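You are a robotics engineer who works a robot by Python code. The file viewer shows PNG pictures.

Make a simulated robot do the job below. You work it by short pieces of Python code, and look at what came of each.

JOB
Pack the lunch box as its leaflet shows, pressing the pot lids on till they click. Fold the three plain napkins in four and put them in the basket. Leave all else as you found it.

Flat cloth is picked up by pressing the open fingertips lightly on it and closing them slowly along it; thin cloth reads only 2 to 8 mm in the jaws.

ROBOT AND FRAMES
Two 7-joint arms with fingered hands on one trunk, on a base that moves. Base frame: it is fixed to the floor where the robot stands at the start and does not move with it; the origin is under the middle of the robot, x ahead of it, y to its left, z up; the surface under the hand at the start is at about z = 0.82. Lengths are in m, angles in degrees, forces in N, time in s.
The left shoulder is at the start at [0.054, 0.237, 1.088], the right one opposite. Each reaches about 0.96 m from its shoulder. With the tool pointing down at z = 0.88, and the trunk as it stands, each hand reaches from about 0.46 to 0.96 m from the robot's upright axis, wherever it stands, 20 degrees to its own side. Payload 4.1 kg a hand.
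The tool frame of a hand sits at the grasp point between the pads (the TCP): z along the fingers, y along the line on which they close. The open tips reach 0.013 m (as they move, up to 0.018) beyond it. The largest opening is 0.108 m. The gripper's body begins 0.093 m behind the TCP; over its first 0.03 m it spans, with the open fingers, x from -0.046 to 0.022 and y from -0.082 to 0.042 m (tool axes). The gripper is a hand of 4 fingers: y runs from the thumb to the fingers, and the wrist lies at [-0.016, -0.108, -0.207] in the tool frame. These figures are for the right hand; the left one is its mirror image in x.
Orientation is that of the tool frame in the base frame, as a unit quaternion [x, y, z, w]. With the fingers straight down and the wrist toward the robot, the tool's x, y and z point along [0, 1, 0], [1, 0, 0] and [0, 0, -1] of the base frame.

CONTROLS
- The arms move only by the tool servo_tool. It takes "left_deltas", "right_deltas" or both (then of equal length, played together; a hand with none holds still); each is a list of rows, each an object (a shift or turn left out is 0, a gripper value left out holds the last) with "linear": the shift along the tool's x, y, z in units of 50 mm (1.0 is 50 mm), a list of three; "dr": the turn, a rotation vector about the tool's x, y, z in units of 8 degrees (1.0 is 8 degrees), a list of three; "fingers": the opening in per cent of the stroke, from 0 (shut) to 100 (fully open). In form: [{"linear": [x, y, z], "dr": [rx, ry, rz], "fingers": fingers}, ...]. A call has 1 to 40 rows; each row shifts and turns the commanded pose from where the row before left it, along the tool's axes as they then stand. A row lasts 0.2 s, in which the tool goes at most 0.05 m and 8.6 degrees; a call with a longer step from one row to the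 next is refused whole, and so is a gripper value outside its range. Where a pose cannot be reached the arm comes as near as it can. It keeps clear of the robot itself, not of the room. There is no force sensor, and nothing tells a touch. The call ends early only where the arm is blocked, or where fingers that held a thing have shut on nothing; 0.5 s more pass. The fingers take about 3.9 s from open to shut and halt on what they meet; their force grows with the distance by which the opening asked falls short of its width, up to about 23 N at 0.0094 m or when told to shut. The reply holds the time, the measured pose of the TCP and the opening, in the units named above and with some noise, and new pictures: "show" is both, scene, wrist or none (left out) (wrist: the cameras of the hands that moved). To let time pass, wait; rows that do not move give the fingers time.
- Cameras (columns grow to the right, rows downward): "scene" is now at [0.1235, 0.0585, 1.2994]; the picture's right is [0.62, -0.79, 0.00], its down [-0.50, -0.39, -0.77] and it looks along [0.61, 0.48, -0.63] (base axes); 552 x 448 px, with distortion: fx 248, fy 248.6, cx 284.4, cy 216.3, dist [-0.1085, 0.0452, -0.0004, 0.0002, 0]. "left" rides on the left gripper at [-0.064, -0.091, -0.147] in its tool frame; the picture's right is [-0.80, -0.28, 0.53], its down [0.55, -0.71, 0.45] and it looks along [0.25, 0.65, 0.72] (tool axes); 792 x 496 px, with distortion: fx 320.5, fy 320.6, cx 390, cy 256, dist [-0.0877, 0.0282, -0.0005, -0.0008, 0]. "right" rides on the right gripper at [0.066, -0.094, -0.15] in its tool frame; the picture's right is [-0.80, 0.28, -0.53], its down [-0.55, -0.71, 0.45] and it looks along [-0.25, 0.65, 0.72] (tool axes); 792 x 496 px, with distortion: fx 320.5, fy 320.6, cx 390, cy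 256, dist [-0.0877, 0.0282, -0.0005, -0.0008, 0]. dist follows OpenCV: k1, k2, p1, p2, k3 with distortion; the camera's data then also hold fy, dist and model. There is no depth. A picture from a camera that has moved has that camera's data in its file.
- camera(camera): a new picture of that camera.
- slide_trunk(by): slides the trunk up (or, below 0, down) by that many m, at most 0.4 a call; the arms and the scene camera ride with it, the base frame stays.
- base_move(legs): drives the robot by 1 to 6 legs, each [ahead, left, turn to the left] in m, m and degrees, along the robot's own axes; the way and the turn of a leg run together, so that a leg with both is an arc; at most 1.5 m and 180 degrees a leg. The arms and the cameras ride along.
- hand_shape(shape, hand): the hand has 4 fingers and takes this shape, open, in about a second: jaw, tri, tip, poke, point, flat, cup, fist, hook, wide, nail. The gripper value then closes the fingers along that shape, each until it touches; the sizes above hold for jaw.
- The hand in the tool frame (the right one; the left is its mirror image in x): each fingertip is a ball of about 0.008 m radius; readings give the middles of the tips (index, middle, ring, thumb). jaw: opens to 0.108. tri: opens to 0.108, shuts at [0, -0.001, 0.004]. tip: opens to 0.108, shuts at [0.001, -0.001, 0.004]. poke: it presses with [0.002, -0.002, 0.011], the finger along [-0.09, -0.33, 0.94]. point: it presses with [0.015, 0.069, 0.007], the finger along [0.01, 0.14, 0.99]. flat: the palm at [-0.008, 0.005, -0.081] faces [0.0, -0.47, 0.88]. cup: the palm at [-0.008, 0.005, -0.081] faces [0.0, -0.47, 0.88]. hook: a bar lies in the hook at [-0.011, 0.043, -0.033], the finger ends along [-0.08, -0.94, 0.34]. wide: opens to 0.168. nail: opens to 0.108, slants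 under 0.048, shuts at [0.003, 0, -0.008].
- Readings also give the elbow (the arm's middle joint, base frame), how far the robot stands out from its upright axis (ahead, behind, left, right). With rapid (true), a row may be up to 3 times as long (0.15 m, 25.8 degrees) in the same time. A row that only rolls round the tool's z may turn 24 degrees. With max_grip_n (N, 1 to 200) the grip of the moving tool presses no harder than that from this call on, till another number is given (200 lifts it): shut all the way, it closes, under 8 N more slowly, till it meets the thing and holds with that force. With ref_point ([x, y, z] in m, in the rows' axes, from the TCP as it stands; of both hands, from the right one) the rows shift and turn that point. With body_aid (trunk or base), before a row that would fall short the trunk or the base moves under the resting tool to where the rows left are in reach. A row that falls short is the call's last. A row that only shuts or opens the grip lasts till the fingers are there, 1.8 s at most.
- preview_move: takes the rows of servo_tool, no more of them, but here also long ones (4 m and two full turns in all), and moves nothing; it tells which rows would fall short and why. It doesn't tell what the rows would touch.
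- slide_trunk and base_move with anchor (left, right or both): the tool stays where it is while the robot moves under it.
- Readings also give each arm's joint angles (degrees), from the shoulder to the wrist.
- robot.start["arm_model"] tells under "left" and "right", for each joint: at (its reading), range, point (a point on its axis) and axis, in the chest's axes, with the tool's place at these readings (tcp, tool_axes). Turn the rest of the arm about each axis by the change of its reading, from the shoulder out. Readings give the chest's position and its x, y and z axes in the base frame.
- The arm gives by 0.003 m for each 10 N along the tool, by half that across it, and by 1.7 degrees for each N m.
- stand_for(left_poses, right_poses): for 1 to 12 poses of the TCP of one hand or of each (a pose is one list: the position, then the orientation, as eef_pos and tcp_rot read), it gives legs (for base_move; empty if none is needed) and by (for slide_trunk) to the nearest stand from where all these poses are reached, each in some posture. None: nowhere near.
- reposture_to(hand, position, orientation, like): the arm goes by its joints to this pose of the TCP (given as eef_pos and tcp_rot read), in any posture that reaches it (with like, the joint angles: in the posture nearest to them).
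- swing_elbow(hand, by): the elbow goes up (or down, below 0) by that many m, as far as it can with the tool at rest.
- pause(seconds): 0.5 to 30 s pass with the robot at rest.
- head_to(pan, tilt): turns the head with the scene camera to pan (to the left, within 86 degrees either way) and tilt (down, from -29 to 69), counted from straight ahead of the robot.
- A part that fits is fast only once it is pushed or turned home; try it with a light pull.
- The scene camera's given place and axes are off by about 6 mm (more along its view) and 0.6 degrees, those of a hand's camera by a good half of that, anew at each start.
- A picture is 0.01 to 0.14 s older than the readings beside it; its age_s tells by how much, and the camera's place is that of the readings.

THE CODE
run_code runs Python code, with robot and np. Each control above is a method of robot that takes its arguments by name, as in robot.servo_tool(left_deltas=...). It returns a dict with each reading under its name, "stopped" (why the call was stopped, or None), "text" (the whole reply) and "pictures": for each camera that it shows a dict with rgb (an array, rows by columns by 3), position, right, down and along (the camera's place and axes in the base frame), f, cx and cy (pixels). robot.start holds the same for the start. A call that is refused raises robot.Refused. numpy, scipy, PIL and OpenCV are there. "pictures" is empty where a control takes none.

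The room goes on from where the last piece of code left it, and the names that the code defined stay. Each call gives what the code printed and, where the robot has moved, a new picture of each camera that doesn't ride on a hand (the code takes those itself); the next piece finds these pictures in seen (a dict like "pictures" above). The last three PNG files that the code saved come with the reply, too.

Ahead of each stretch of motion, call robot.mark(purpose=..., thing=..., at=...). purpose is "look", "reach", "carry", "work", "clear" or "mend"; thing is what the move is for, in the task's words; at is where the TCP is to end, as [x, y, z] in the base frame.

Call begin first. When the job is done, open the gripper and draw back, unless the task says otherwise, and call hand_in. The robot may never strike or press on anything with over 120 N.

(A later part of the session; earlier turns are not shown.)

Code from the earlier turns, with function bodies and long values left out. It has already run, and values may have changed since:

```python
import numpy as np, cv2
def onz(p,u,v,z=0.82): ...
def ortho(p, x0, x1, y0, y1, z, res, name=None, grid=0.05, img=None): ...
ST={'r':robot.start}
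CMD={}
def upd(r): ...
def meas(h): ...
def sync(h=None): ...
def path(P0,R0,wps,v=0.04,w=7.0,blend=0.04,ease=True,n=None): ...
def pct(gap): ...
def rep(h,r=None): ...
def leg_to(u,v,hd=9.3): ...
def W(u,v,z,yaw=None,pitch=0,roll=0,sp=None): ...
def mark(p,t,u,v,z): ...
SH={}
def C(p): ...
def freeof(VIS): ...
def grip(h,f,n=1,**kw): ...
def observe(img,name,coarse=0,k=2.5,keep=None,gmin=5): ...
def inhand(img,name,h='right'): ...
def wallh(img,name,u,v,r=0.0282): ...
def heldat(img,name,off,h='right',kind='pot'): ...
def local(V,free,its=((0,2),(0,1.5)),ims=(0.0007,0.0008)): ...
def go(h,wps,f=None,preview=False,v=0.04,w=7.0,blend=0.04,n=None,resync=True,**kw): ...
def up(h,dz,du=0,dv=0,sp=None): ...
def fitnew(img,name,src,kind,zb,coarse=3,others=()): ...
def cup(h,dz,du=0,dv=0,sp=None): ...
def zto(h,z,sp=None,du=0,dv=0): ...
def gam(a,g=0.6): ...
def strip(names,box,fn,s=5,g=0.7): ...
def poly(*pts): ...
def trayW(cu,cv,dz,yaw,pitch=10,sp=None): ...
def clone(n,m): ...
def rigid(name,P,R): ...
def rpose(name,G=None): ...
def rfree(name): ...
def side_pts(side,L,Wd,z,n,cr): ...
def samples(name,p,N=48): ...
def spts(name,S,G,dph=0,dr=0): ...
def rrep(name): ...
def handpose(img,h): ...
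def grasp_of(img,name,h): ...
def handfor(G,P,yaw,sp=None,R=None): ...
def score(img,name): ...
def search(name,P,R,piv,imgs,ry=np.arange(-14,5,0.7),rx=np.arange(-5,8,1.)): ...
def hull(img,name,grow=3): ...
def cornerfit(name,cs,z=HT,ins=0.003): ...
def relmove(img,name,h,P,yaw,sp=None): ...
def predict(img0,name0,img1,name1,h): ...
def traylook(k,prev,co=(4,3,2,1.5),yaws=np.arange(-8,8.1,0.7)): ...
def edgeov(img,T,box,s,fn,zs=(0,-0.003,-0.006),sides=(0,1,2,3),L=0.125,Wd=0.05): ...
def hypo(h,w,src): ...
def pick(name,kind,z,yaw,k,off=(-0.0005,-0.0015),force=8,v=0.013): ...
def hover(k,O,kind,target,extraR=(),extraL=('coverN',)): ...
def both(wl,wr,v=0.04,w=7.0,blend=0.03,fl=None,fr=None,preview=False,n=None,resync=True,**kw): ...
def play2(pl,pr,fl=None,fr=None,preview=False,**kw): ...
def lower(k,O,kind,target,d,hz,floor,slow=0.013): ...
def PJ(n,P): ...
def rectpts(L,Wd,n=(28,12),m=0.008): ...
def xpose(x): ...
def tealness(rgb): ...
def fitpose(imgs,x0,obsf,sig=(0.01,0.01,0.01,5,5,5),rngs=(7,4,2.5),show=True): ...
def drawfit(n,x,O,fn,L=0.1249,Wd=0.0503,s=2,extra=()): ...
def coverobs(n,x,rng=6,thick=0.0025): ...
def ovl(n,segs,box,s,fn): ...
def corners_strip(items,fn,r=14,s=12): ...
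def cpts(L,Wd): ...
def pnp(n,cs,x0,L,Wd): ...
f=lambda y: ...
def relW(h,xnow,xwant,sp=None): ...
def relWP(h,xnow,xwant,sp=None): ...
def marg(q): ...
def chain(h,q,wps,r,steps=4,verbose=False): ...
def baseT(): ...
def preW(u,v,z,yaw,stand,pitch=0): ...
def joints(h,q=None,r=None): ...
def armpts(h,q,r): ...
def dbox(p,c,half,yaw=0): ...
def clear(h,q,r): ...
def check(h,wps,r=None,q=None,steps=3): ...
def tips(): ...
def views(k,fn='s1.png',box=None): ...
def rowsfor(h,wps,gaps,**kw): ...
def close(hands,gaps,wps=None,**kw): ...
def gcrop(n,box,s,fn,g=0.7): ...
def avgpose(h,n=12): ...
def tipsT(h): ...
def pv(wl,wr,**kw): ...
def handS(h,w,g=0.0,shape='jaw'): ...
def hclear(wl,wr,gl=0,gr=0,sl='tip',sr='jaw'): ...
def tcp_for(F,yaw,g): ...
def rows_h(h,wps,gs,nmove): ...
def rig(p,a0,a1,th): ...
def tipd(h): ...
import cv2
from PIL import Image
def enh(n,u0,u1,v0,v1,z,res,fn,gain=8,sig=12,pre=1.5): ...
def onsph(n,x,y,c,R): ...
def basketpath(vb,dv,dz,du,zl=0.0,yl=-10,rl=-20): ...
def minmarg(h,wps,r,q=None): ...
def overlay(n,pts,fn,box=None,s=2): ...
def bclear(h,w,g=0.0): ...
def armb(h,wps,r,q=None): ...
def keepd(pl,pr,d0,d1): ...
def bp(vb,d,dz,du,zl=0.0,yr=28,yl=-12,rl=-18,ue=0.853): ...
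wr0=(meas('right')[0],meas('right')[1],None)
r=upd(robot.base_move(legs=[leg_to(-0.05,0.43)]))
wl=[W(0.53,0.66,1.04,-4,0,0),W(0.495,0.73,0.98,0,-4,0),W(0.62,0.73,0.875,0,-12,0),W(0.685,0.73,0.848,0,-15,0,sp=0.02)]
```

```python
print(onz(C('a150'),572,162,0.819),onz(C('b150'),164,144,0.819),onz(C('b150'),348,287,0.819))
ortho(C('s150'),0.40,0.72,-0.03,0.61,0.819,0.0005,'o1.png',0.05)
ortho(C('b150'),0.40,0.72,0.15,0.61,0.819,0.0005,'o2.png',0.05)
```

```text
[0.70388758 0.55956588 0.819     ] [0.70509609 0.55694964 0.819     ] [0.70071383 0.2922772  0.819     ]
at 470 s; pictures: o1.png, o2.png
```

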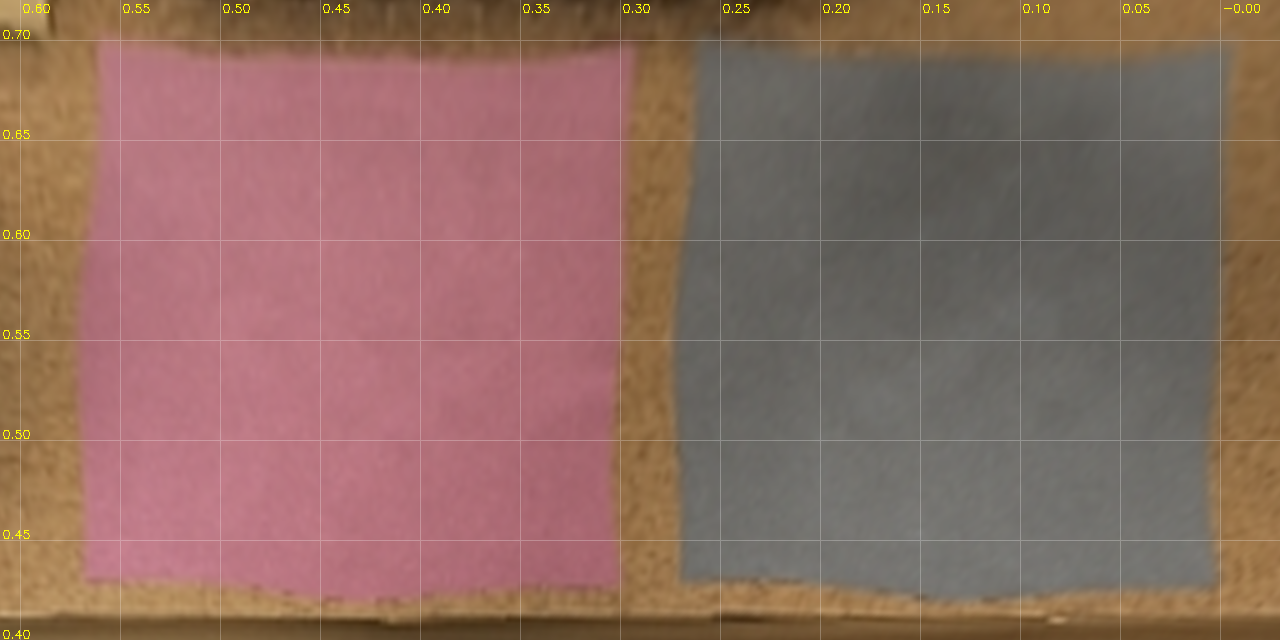

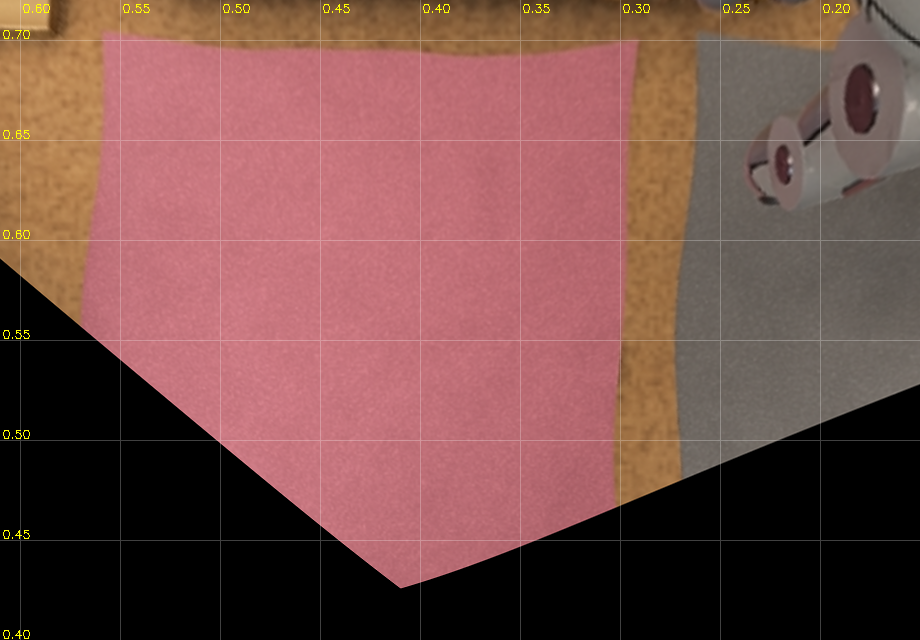

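```python
def F1down(L,R,name,pre_l=(),pre_r=()):
    wl=list(pre_l)+[W(*L,0.868,0,1.5),W(*L,0.846,0,1.5,sp=0.012),W(*L,0.8318,0,1.5,sp=0.005)]
    wr=list(pre_r)+[W(*R,0.868,0,1.5),W(*R,0.846,0,1.5,sp=0.012),W(*R,0.8318,0,1.5,sp=0.005)]
    sync(); n=max(len(path(*CMD['left'],wl,v=0.035,blend=0.03)),len(path(*CMD['right'],wr,v=0.035,blend=0.03)))
    pl=path(*CMD['left'],wl,v=0.035,blend=0.03,n=n);pr=path(*CMD['right'],wr,v=0.035,blend=0.03,n=n)
    hc=min(hclear(a,b,0.046,0.046,'jaw','jaw')[0] for a,b in zip(pl,pr)); print('clear',hc); assert hc>0.01
    mark('reach',name,(L[0]+R[0])/2,(L[1]+R[1])/2,0.832)
    play2(pl,pr,pct(0.046),pct(0.046)); print(tipsT('left'));print(tipsT('right'))
F1down((0.5785,0.541),(0.5755,0.327),'pink napkin',pre_l=[W(0.585,0.60,0.905,0,1)])
views(151,'v151.png')
```

```text
clear 0.03
left t 473.0 T [0.5773 0.5402 0.8335] err mm [-1.2 -0.8  1.7] rot err [-0.3  0.   0.1] gap 0.0472 q [99.6, 52.5, -115.0, 123.6, 40.4, -59.6, 114.2] elbow [0.37 0.84 1.2 ] stopped None
right t 473.0 T [0.5759 0.3262 0.8341] err mm [ 0.4 -0.8  2.3] rot err [-0.1  0.1  0.1] gap 0.0443 q [77.9, 52.3, -72.5, 106.9, -128.0, 74.9, -103.9] elbow [ 0.36 -0.01  1.1 ] stopped None
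[[0.6079 0.5322 0.8301]
 [0.6082 0.5509 0.8305]
 [0.6085 0.5671 0.8345]
 [0.5469 0.5435 0.8304]]
[[0.6064 0.3355 0.8297]
 [0.6074 0.3167 0.8312]
 [0.6066 0.2996 0.8347]
 [0.5448 0.3235 0.8304]]
at 473 s; pictures: scene, v151.png
```

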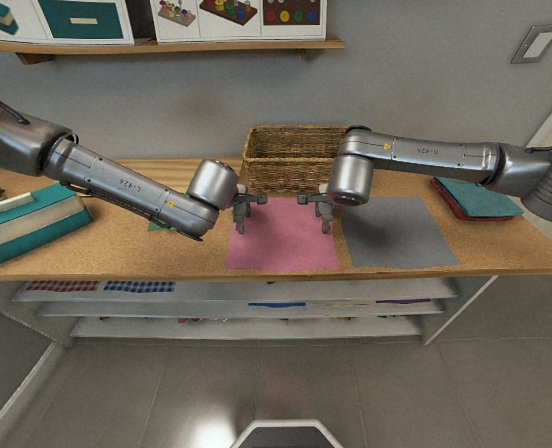

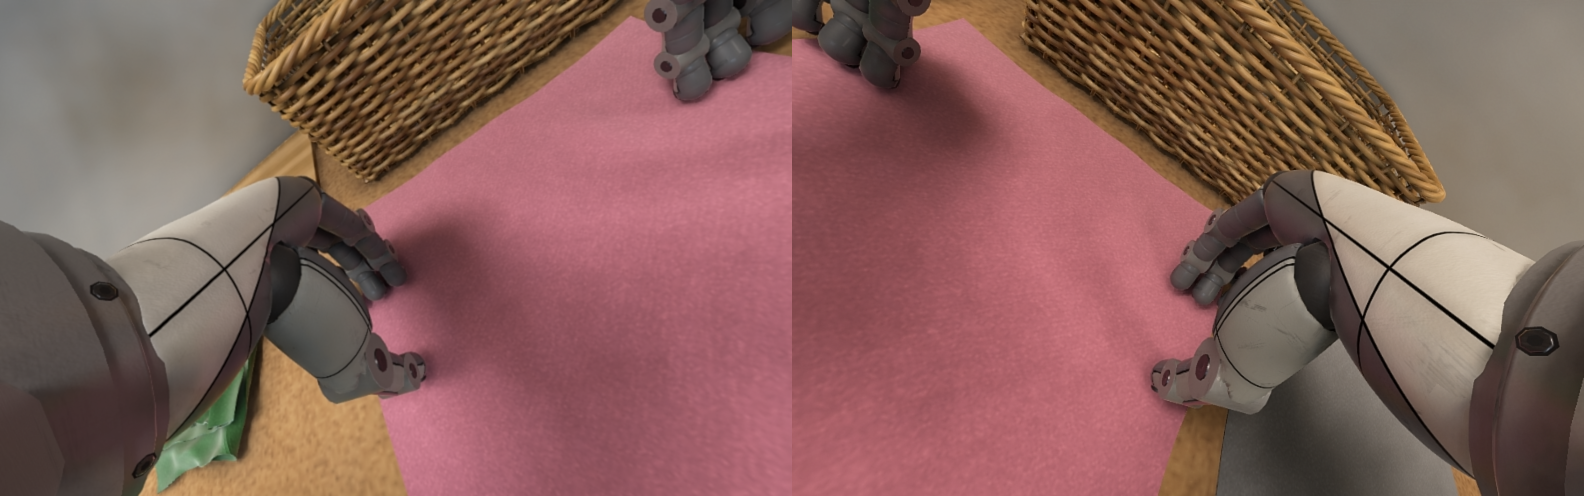

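```python
mark('work','pink napkin',0.577,0.434,0.832)
close(['left','right'],[0.042,0.038,0.034,0.030,0.026,0.022,0.018,0.014,0.010,0.005,0,0])
print(tipd('left'),tipd('right'))
views(152,'v152.png')
ortho(C('s152'),0.40,0.72,0.25,0.61,0.819,0.0005,'o1.png',0.05)
```

```text
left t 479.8 T [0.5783 0.5408 0.8334] err mm [-0.2 -0.2  1.6] rot err [-0.4 -0.1  0.1] gap 0.0 q [99.7, 52.6, -115.0, 123.6, 40.4, -59.5, 114.0] elbow [0.37 0.84 1.2 ] stopped stopped in row 12 (left hand): the held thing left the tool; the commanded pose is now the measured one
right t 479.8 T [0.5755 0.3264 0.8338] err mm [ 0.  -0.6  2. ] rot err [0.  0.  0.2] gap 0.0 q [77.9, 52.3, -72.5, 107.1, -128.2, 75.0, -103.7] elbow [ 0.36 -0.01  1.1 ] stopped stopped in row 12 (left hand): the held thing left the tool; the commanded pose is now the measured one
(array([[0.586 , 0.5297, 0.8273],
       [0.5743, 0.551 , 0.8313],
       [0.5781, 0.5692, 0.8335],
       [0.582 , 0.538 , 0.8312]]), array([0.01  , 0.0151])) (array([[0.5805, 0.3369, 0.8292],
       [0.5743, 0.3162, 0.8294],
       [0.5756, 0.299 , 0.8338],
       [0.5733, 0.328 , 0.8292]]), array([0.0114, 0.0118]))
at 488 s; pictures: scene, v152.png, o1.png
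```

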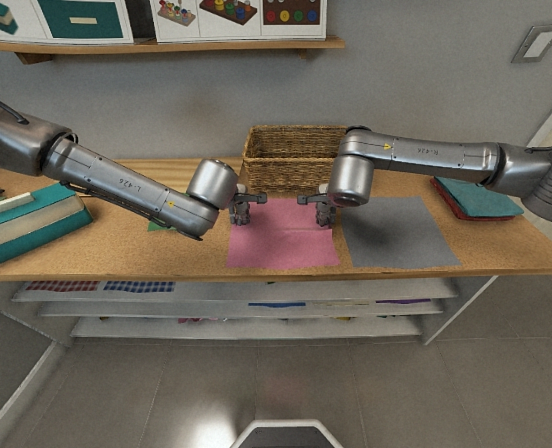

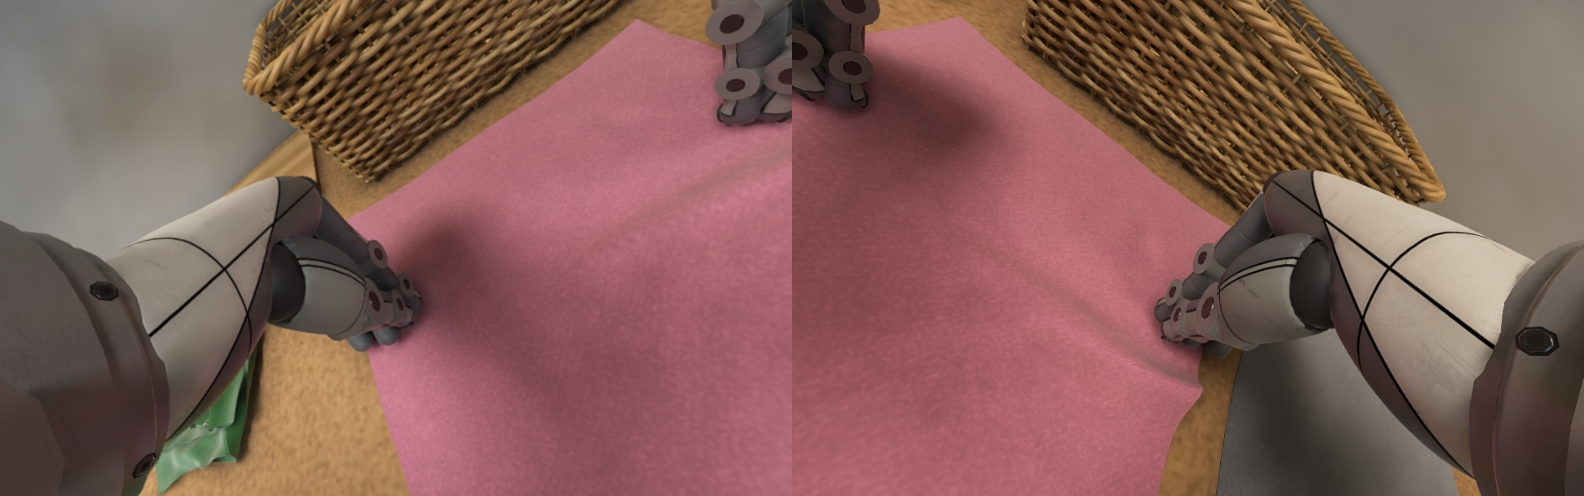

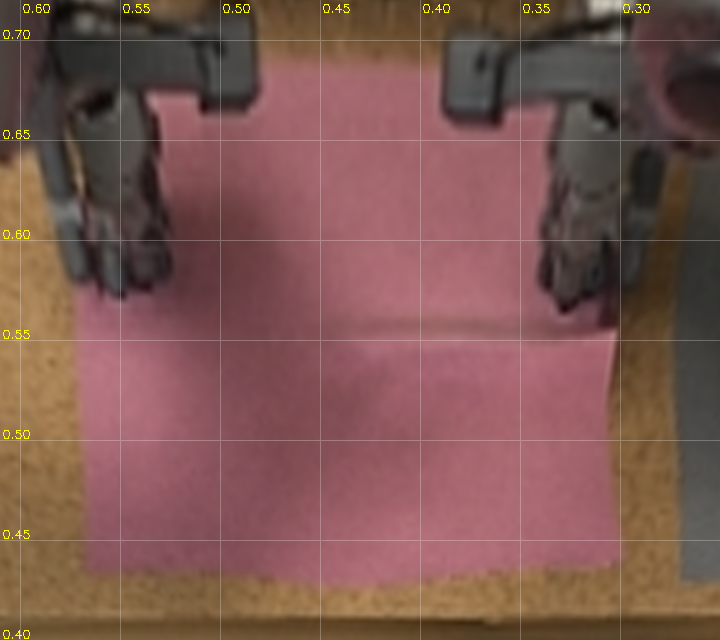

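```python
def sample(n,U,V,z):
    P=np.stack([U.ravel(),V.ravel(),np.full(U.size,z)],1); xy=np.array(PJ(n,P)).reshape(-1,2).astype(np.float32)
    return cv2.remap(SH[n]['rgb'].astype(np.float32),xy[:,0].reshape(U.shape),xy[:,1].reshape(U.shape),cv2.INTER_CUBIC)
def edge_u(n,vs,u0,u1,z,f):
    us=np.arange(u0,u1,0.0001); U,V=np.meshgrid(us,vs); s=f(sample(n,U,V,z)); s=cv2.GaussianBlur(s,(0,0),sigmaX=5,sigmaY=1.5)
    return us[np.abs(np.gradient(s,axis=1))[:,15:-15].argmax(1)+15]
def edge_v(n,us,v0,v1,z,f):
    vs=np.arange(v0,v1,0.0001); V,U=np.meshgrid(vs,us); s=f(sample(n,U,V,z)); s=cv2.GaussianBlur(s,(0,0),sigmaX=5,sigmaY=1.5)
    return vs[np.abs(np.gradient(s,axis=1))[:,15:-15].argmax(1)+15]
fp=lambda im:(im[...,2]+10)/(im[...,1]+10)
fg=lambda im:(im[...,1]+10)/(im[...,0]+10)
def plot(series,fn,h=260,w=1300):
    ims=[]
    for x,y,t in series:
        im=np.full((h,w,3),255,np.uint8); X=((x-x.min())/(x.max()-x.min())*(w-40)+20).astype(int); lo,hi=np.percentile(y,[1,99]); Y=(h-30-(y-lo)/(hi-lo+1e-9)*(h-60)).astype(int)
        for g in np.arange(np.ceil(x.min()*100)/100,x.max(),0.01):
            gx=int((g-x.min())/(x.max()-x.min())*(w-40)+20); cv2.line(im,(gx,0),(gx,h),(220,220,220),1); cv2.putText(im,'%.2f'%g,(gx-14,h-5),0,0.35,(0,0,0),1)
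        for a,b in zip(X,Y): cv2.circle(im,(int(a),int(b)),1,(200,0,0),-1)
        cv2.putText(im,'%s range %.4f'%(t,hi-lo),(5,12),0,0.45,(0,0,200),1); ims.append(im)
    Image.fromarray(np.vstack(ims)).save(fn)
vs=np.arange(0.296,0.555,0.0005); us=np.arange(0.48,0.697,0.0005); vg=np.arange(0.64,0.88,0.0005)
plot([(vs,edge_u('b150',vs,0.685,0.712,0.819,fp),'pink far edge'),(us,edge_v('b150',us,0.285,0.312,0.819,fp),'pink right edge'),(vg,edge_u('b122',vg,0.605,0.655,0.82,fg),'green convex edge')],'p.png')
```

```text
at 488 s; pictures: p.png
```

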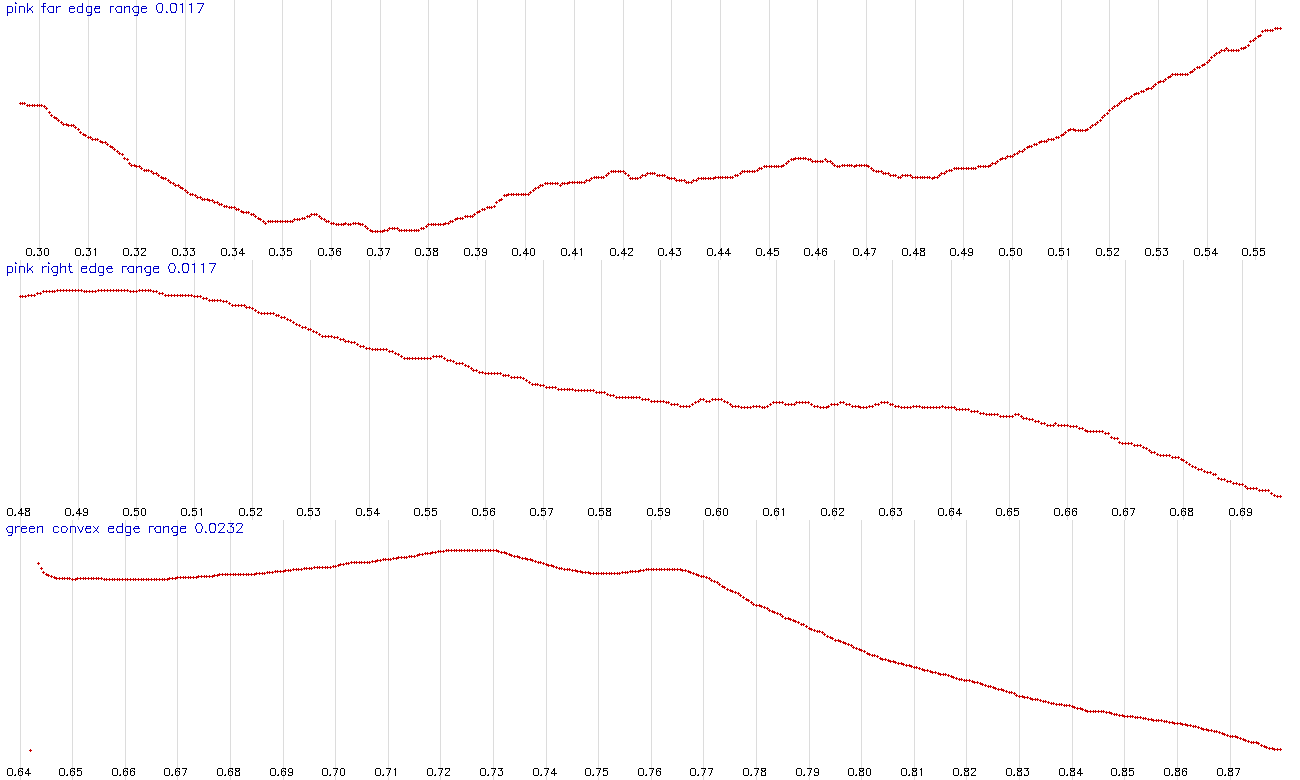

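```python
mark('mend','pink napkin',0.57,0.434,0.832)
both([W(0.577,0.541,0.852,0,1)],[W(0.57,0.327,0.852,0,1)],v=0.012)
r=upd(robot.servo_tool(left_deltas=[{'fingers':pct(0.08)}],right_deltas=[{'fingers':pct(0.056)}]))
both([W(0.575,0.542,0.840,0,1),W(0.575,0.542,0.8315,0,1,sp=0.005)],[W(0.565,0.327,0.840,0,1),W(0.565,0.327,0.8315,0,1,sp=0.005)],v=0.012,fl=pct(0.08),fr=pct(0.056))
print(tipsT('left'));print(tipsT('right'))
views(153,'v153.png')
```

```text
left t 489.5 T [0.5769 0.5405 0.8516] err mm [-0.1 -0.5 -0.4] rot err [0.2 0.1 0. ] gap 0.0 q [101.9, 53.3, -114.3, 124.4, 44.1, -59.8, 112.0] elbow [0.36 0.84 1.22] stopped None
right t 489.5 T [0.5699 0.3264 0.8515] err mm [-0.1 -0.6 -0.5] rot err [ 0.  -0.1  0.1] gap 0.0 q [79.4, 53.1, -71.7, 108.0, -125.8, 76.3, -104.1] elbow [ 0.36 -0.01  1.11] stopped None
left t 492.3 T [0.575  0.5419 0.8331] err mm [ 0.  -0.1  1.6] rot err [-0.2 -0.2  0. ] gap 0.0808 q [99.1, 52.9, -114.4, 123.9, 40.8, -59.8, 113.3] elbow [0.37 0.85 1.2 ] stopped None
right t 492.3 T [0.5653 0.3268 0.8336] err mm [ 0.3 -0.2  2.1] rot err [ 0.2  0.1 -0.4] gap 0.0552 q [78.0, 52.4, -72.5, 108.5, -127.8, 76.2, -102.3] elbow [ 0.36 -0.01  1.1 ] stopped None
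[[0.6224 0.5337 0.8307]
 [0.6236 0.5518 0.83  ]
 [0.6234 0.5701 0.8344]
 [0.5279 0.5471 0.8293]]
[[0.6017 0.3358 0.8307]
 [0.6014 0.3161 0.8301]
 [0.6017 0.2984 0.8324]
 [0.5286 0.3241 0.8303]]
at 492 s; pictures: scene, v153.png
```

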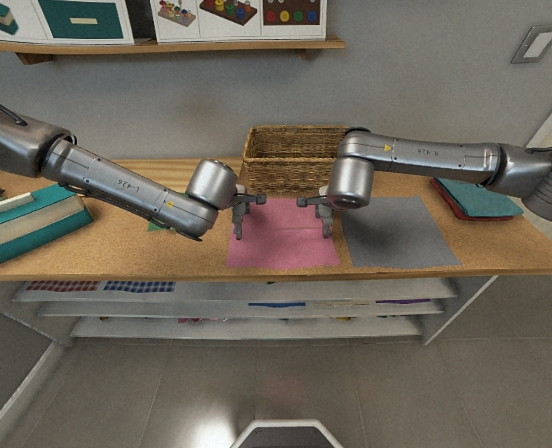

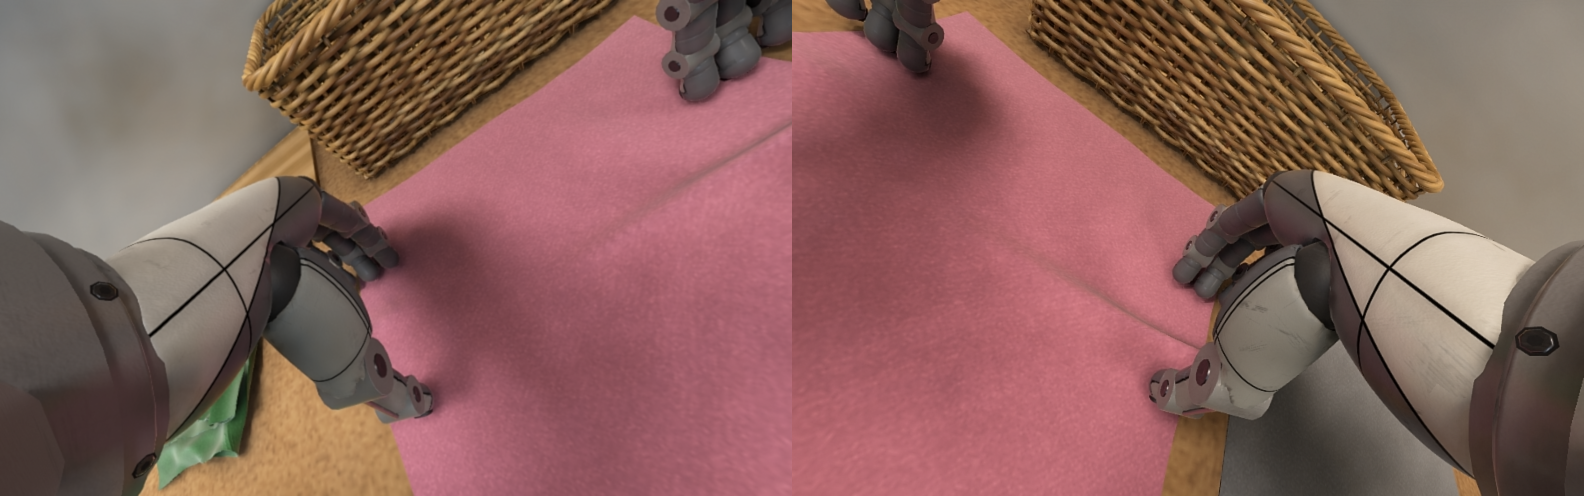

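```python
def close2(gl,gr,wl=None,wr=None,**kw):
    a,la=rowsfor('left',wl,gl);b,lb=rowsfor('right',wr,gr)
    r=upd(robot.servo_tool(left_deltas=a,right_deltas=b,**kw));CMD['left']=la;CMD['right']=lb;rep('left');rep('right')
    if r['stopped']: sync()
    return r
close2([0.076,0.072,0.068,0.064,0.060,0.056],[0.052,0.048,0.044,0.040,0.036,0.032])
print(tipsT('left'));print(tipsT('right'))
views(154,'v154.png')
ortho(C('s154'),0.40,0.72,0.25,0.61,0.819,0.0005,'o1.png',0.05)
```

```text
left t 495.9 T [0.5763 0.5416 0.8334] err mm [ 1.3 -0.4  1.9] rot err [-0.2 -0.2  0. ] gap 0.0578 q [99.1, 52.9, -114.3, 123.7, 40.9, -59.8, 113.2] elbow [0.37 0.84 1.2 ] stopped None
right t 495.9 T [0.5653 0.3271 0.8337] err mm [0.3 0.1 2.2] rot err [ 0.1  0.2 -0.4] gap 0.0327 q [78.0, 52.4, -72.5, 108.4, -127.7, 76.2, -102.4] elbow [ 0.36 -0.01  1.1 ] stopped None
[[0.6132 0.5337 0.8302]
 [0.6121 0.5504 0.8286]
 [0.6124 0.57   0.8344]
 [0.5385 0.5459 0.8296]]
[[0.5885 0.3364 0.8297]
 [0.588  0.3175 0.8303]
 [0.5888 0.3005 0.8331]
 [0.5417 0.3254 0.8303]]
at 496 s; pictures: scene, v154.png, o1.png
```

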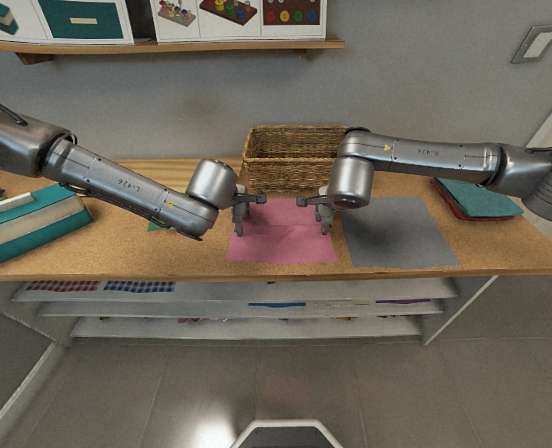

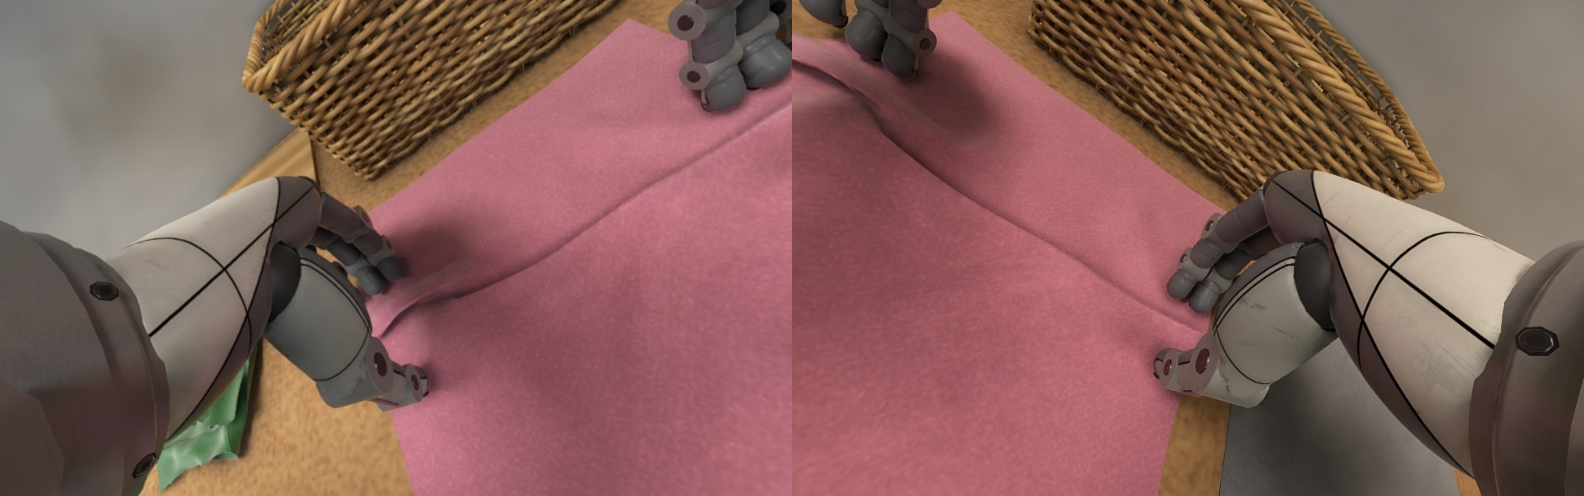

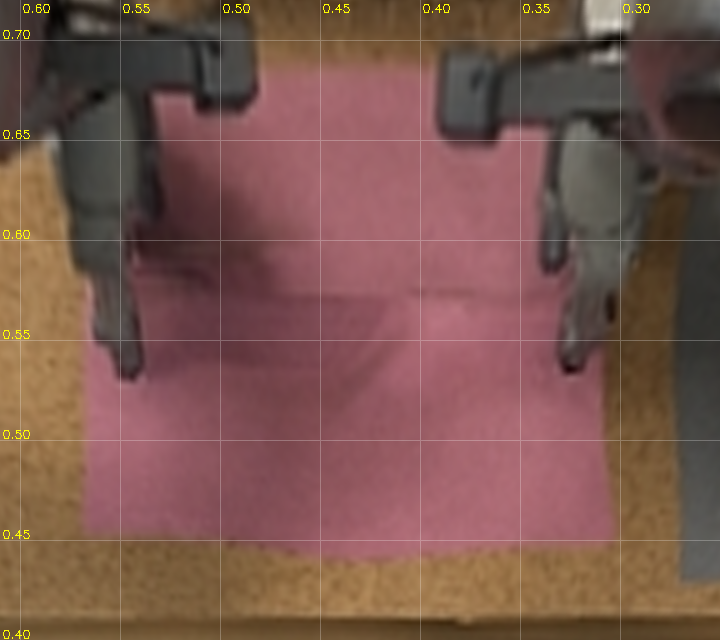

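```python
for a,b,pa,pb in [('a151','b151',(630,16),(173,19)),('a153','b153',(633,15),(173,12)),('a154','b154',(629,18),(159,12))]:
    print('farR',onz(C(a),*pa,0.819).round(4),'farL',onz(C(b),*pb,0.819).round(4))
ortho(C('a154'),0.50,0.72,0.28,0.59,0.82,0.0003,'oa.png',0.05)
ortho(C('b154'),0.50,0.72,0.28,0.59,0.82,0.0003,'ob.png',0.05)
```

```text
farR [0.6961 0.2956 0.819 ] farL [0.7031 0.5564 0.819 ]
farR [0.6897 0.2979 0.819 ] farL [0.6992 0.5595 0.819 ]
farR [0.6918 0.2997 0.819 ] farL [0.6893 0.5626 0.819 ]
at 496 s; pictures: oa.png, ob.png
```

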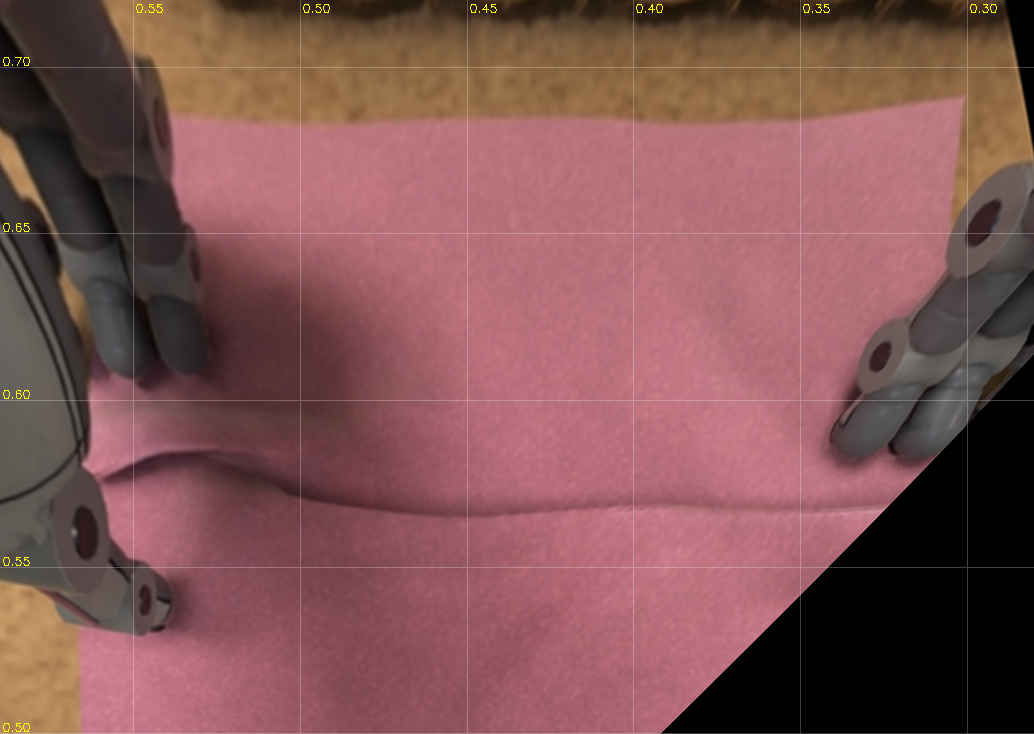

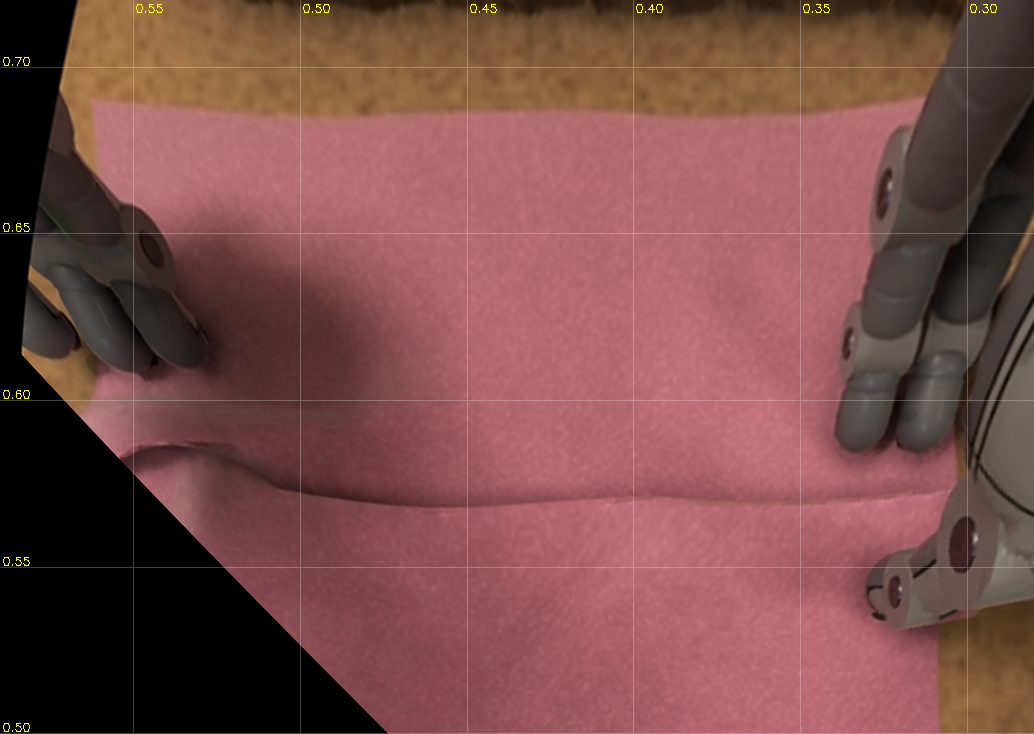

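```python
close2([0.056,0.05,0.042,0.04,0.04,0.04],[0.032,0.036,0.04,0.04,0.04,0.04],
  wl=[W(0.575,0.542,0.840,0,1,sp=0.005),W(0.580,0.542,0.840,0,1,sp=0.003),W(0.580,0.542,0.8315,0,1,sp=0.004)],
  wr=[W(0.565,0.328,0.840,0,1,sp=0.005),W(0.577,0.329,0.840,0,1,sp=0.007),W(0.577,0.329,0.8315,0,1,sp=0.004)])
print(tipsT('left'));print(tipsT('right'))
mark('work','pink napkin',0.578,0.435,0.832)
close(['left','right'],[0.036,0.032,0.028,0.024,0.020,0.016,0.012,0.008,0.004,0,0])
print(tipd('left'),tipd('right'))
views(155,'v155.png')
ortho(C('s155'),0.40,0.72,0.25,0.61,0.819,0.0005,'o1.png',0.05)
```

```text
left t 497.5 T [0.5804 0.5419 0.8337] err mm [ 0.4 -0.1  2.2] rot err [-0.3 -0.2 -0.1] gap 0.0398 q [99.6, 52.6, -115.0, 123.0, 40.9, -58.9, 113.3] elbow [0.37 0.84 1.21] stopped None
right t 497.5 T [0.577  0.3294 0.8336] err mm [0.  0.4 2.1] rot err [ 0.1  0.  -0.3] gap 0.0407 q [78.1, 51.6, -72.6, 106.1, -127.7, 75.2, -103.7] elbow [ 0.37 -0.    1.1 ] stopped None
[[0.609  0.5328 0.8294]
 [0.6084 0.5504 0.8307]
 [0.6088 0.5695 0.8348]
 [0.5523 0.5441 0.8298]]
[[0.6043 0.3378 0.83  ]
 [0.6053 0.32   0.8303]
 [0.605  0.3027 0.8338]
 [0.5487 0.3276 0.8301]]
left t 501.5 T [0.5807 0.5418 0.8333] err mm [ 0.7 -0.2  1.8] rot err [-0.2 -0.3 -0.1] gap 0.0069 q [99.6, 52.6, -115.0, 123.0, 40.8, -58.9, 113.4] elbow [0.37 0.84 1.21] stopped None
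right t 501.5 T [0.5773 0.3295 0.8332] err mm [0.3 0.5 1.7] rot err [ 0.1 -0.1 -0.3] gap 0.0 q [78.1, 51.6, -72.6, 106.2, -127.9, 75.2, -103.6] elbow [ 0.37 -0.    1.1 ] stopped None
(array([[0.5921, 0.5315, 0.8292],
       [0.5911, 0.5517, 0.8311],
       [0.5884, 0.5689, 0.8331],
       [0.5786, 0.5403, 0.8336]]), array([0.0167, 0.0171])) (array([[0.5857, 0.3376, 0.8294],
       [0.5833, 0.3192, 0.8294],
       [0.5792, 0.3017, 0.8317],
       [0.5725, 0.3314, 0.8302]]), array([0.0146, 0.0163]))
at 502 s; pictures: scene, v155.png, o1.png
```

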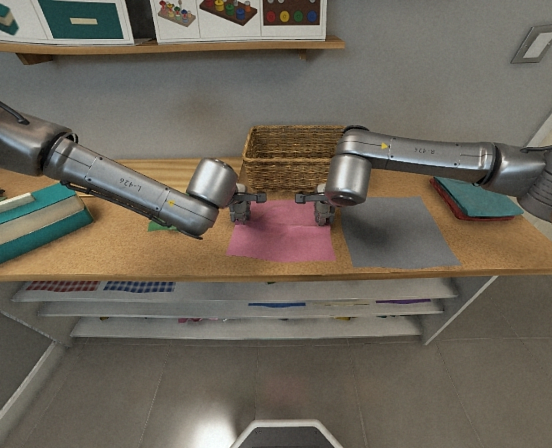

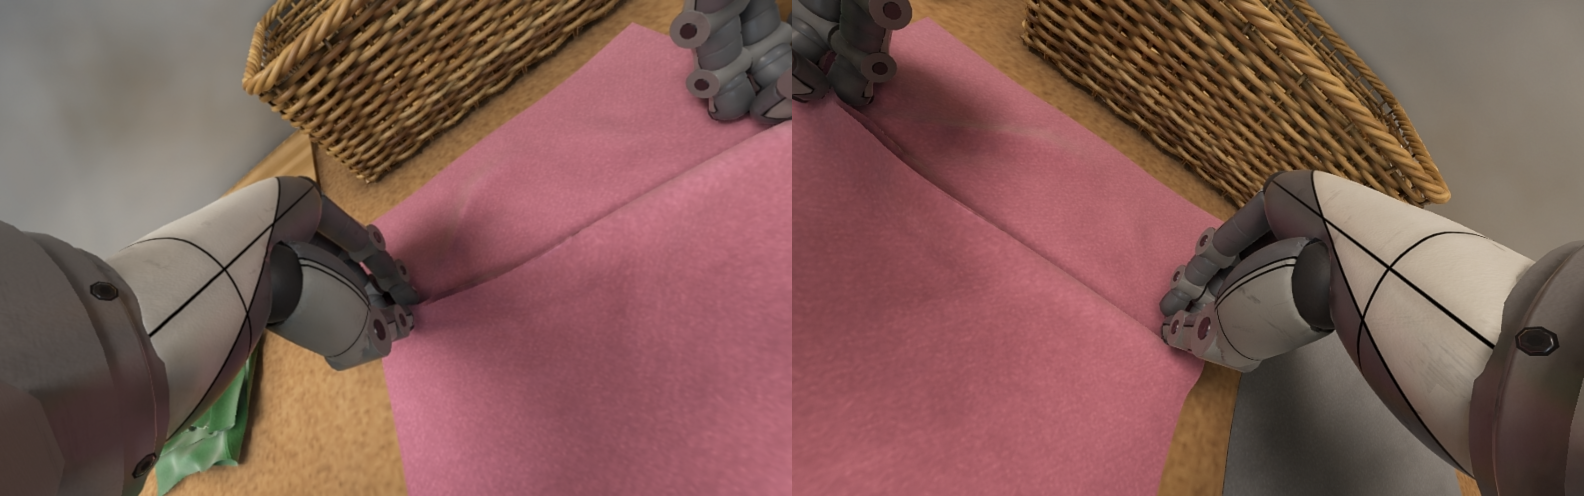

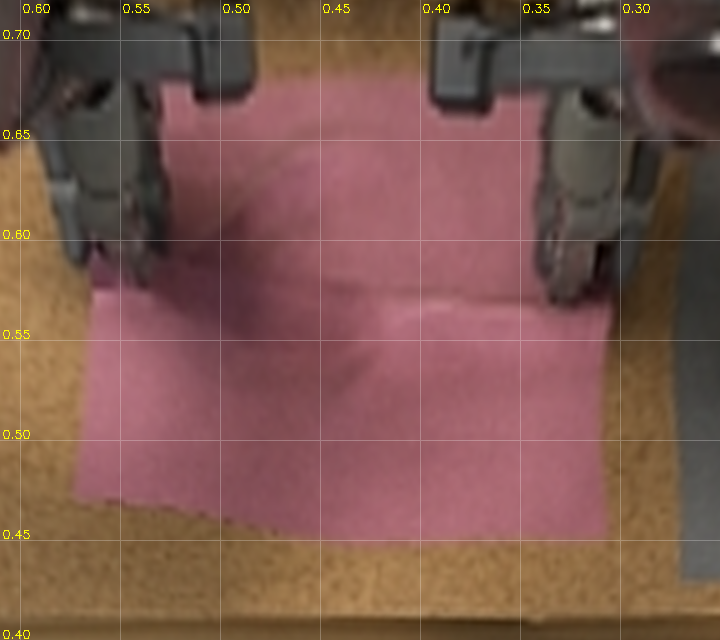

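```python
go('right',[W(0.577,0.329,0.848,0,1)],v=0.006)
print(tipd('right'))
views(156,'v156.png')
gcrop('b156',(280,230,460,420),5,'c1.png',0.8)
gcrop('a156',(620,20,792,200),5,'c2.png',0.8)
```

```text
right t 503.1 T [0.5777 0.3289 0.8454] err mm [ 0.7 -0.1 -2.6] rot err [0.2 0.1 0.1] gap 0.0 q [79.0, 52.2, -72.0, 106.2, -126.3, 75.4, -104.7] elbow [ 0.37 -0.    1.11] stopped stopped in row 4 (right hand): the held thing left the tool; the commanded pose is now the measured one
time_s: 503.1
left_eef_pos: [0.4857, 0.6285, 0.8341]
left_tcp_rot: [0.648, 0.761, 0.006, 0.009]
left_finger_gap: 0.0034
left_shape: jaw
left_fingertips: [[-0.0089, 0.0119, 0.0052], [0.01, 0.0085, 0.0027], [0.0268, 0.005, 0.0004], [-0.0027, -0.0005, 0.0001]]
left_joint angles: [99.7, 52.6, -115.0, 123.0, 41.0, -58.9, 113.2]
left_elbow: [0.226, 0.891, 1.207]
right_eef_pos: [0.517, 0.4179, 0.8454]
right_tcp_rot: [0.647, 0.763, 0.007, 0.004]
right_finger_gap: 0.0
right_shape: jaw
right_fingertips: [[0.0089, 0.005, 0.0052], [-0.0104, 0.0032, 0.0043], [-0.0276, 0.004, -0.0006], [0.0007, -0.0054, 0.005]]
right_joint angles: [79.0, 52.2, -72.0, 106.2, -126.3, 75.4, -104.7]
right_elbow: [0.362, 0.057, 1.107]
right joints allow a turn about the tool's z of: [300.0, -40.0]
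trunk travel left (down, up): [-0.59, 0.35]
robot x, y, heading: [-0.1207, 0.4181, 9.4]
stands out: [0.69, 0.29, 0.49, 0.5]
chest position: [-0.1153, 0.4209, 1.0829]
chest axes: [[0.987, 0.1607, -0.0046], [-0.1607, 0.987, 0.0001], [0.0045, 0.0006, 1.0]]
head pan, tilt: [0.0, 42.1]
stopped in row 4 (right hand): the held thing left the tool; the commanded pose is now the measured one
Traceback (most recent call last):
  File "code238", line 1, in <module>
    go('right',[W(0.577,0.329,0.848,0,1)],v=0.006)
    ~~^^^^^^^^^^^^^^^^^^^^^^^^^^^^^^^^^^^^^^^^^^^^
  File "code31", line 4, in go
    return play(h,path(*CMD[h],wps,v=v,w=w,blend=blend,n=n),f,preview,**kw)
  File "code16", line 8, in play
    if r['stopped']: print(r['text']); sync(h); raise RuntimeError('stopped')
                                                ^^^^^^^^^^^^^^^^^^^^^^^^^^^^^
RuntimeError: stopped
at 503 s; pictures: scene
```

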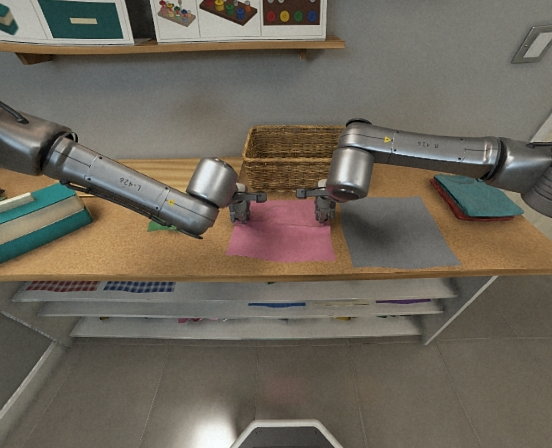

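```python
go('right',[W(0.568,0.331,0.856,0,2)],v=0.01,f=pct(0.08))
r=upd(robot.servo_tool(right_deltas=[{'fingers':pct(0.08)}]))
views(156,'v156.png')
gcrop('b156',(240,200,480,440),4,'c1.png',0.9)
ortho(C('s156'),0.40,0.72,0.25,0.61,0.819,0.0005,'o1.png',0.05)
print(onz(C('a156'),632,22,0.819))
```

```text
right t 507.3 T [0.5678 0.33   0.8559] err mm [-0.2 -1.  -0.1] rot err [0.1 0.1 0.1] gap 0.0836 q [79.8, 52.9, -71.7, 109.0, -126.5, 76.9, -103.0] elbow [ 0.36 -0.01  1.11] stopped None
[0.69198052 0.30080468 0.819     ]
at 508 s; pictures: scene, v156.png, c1.png, o1.png
```

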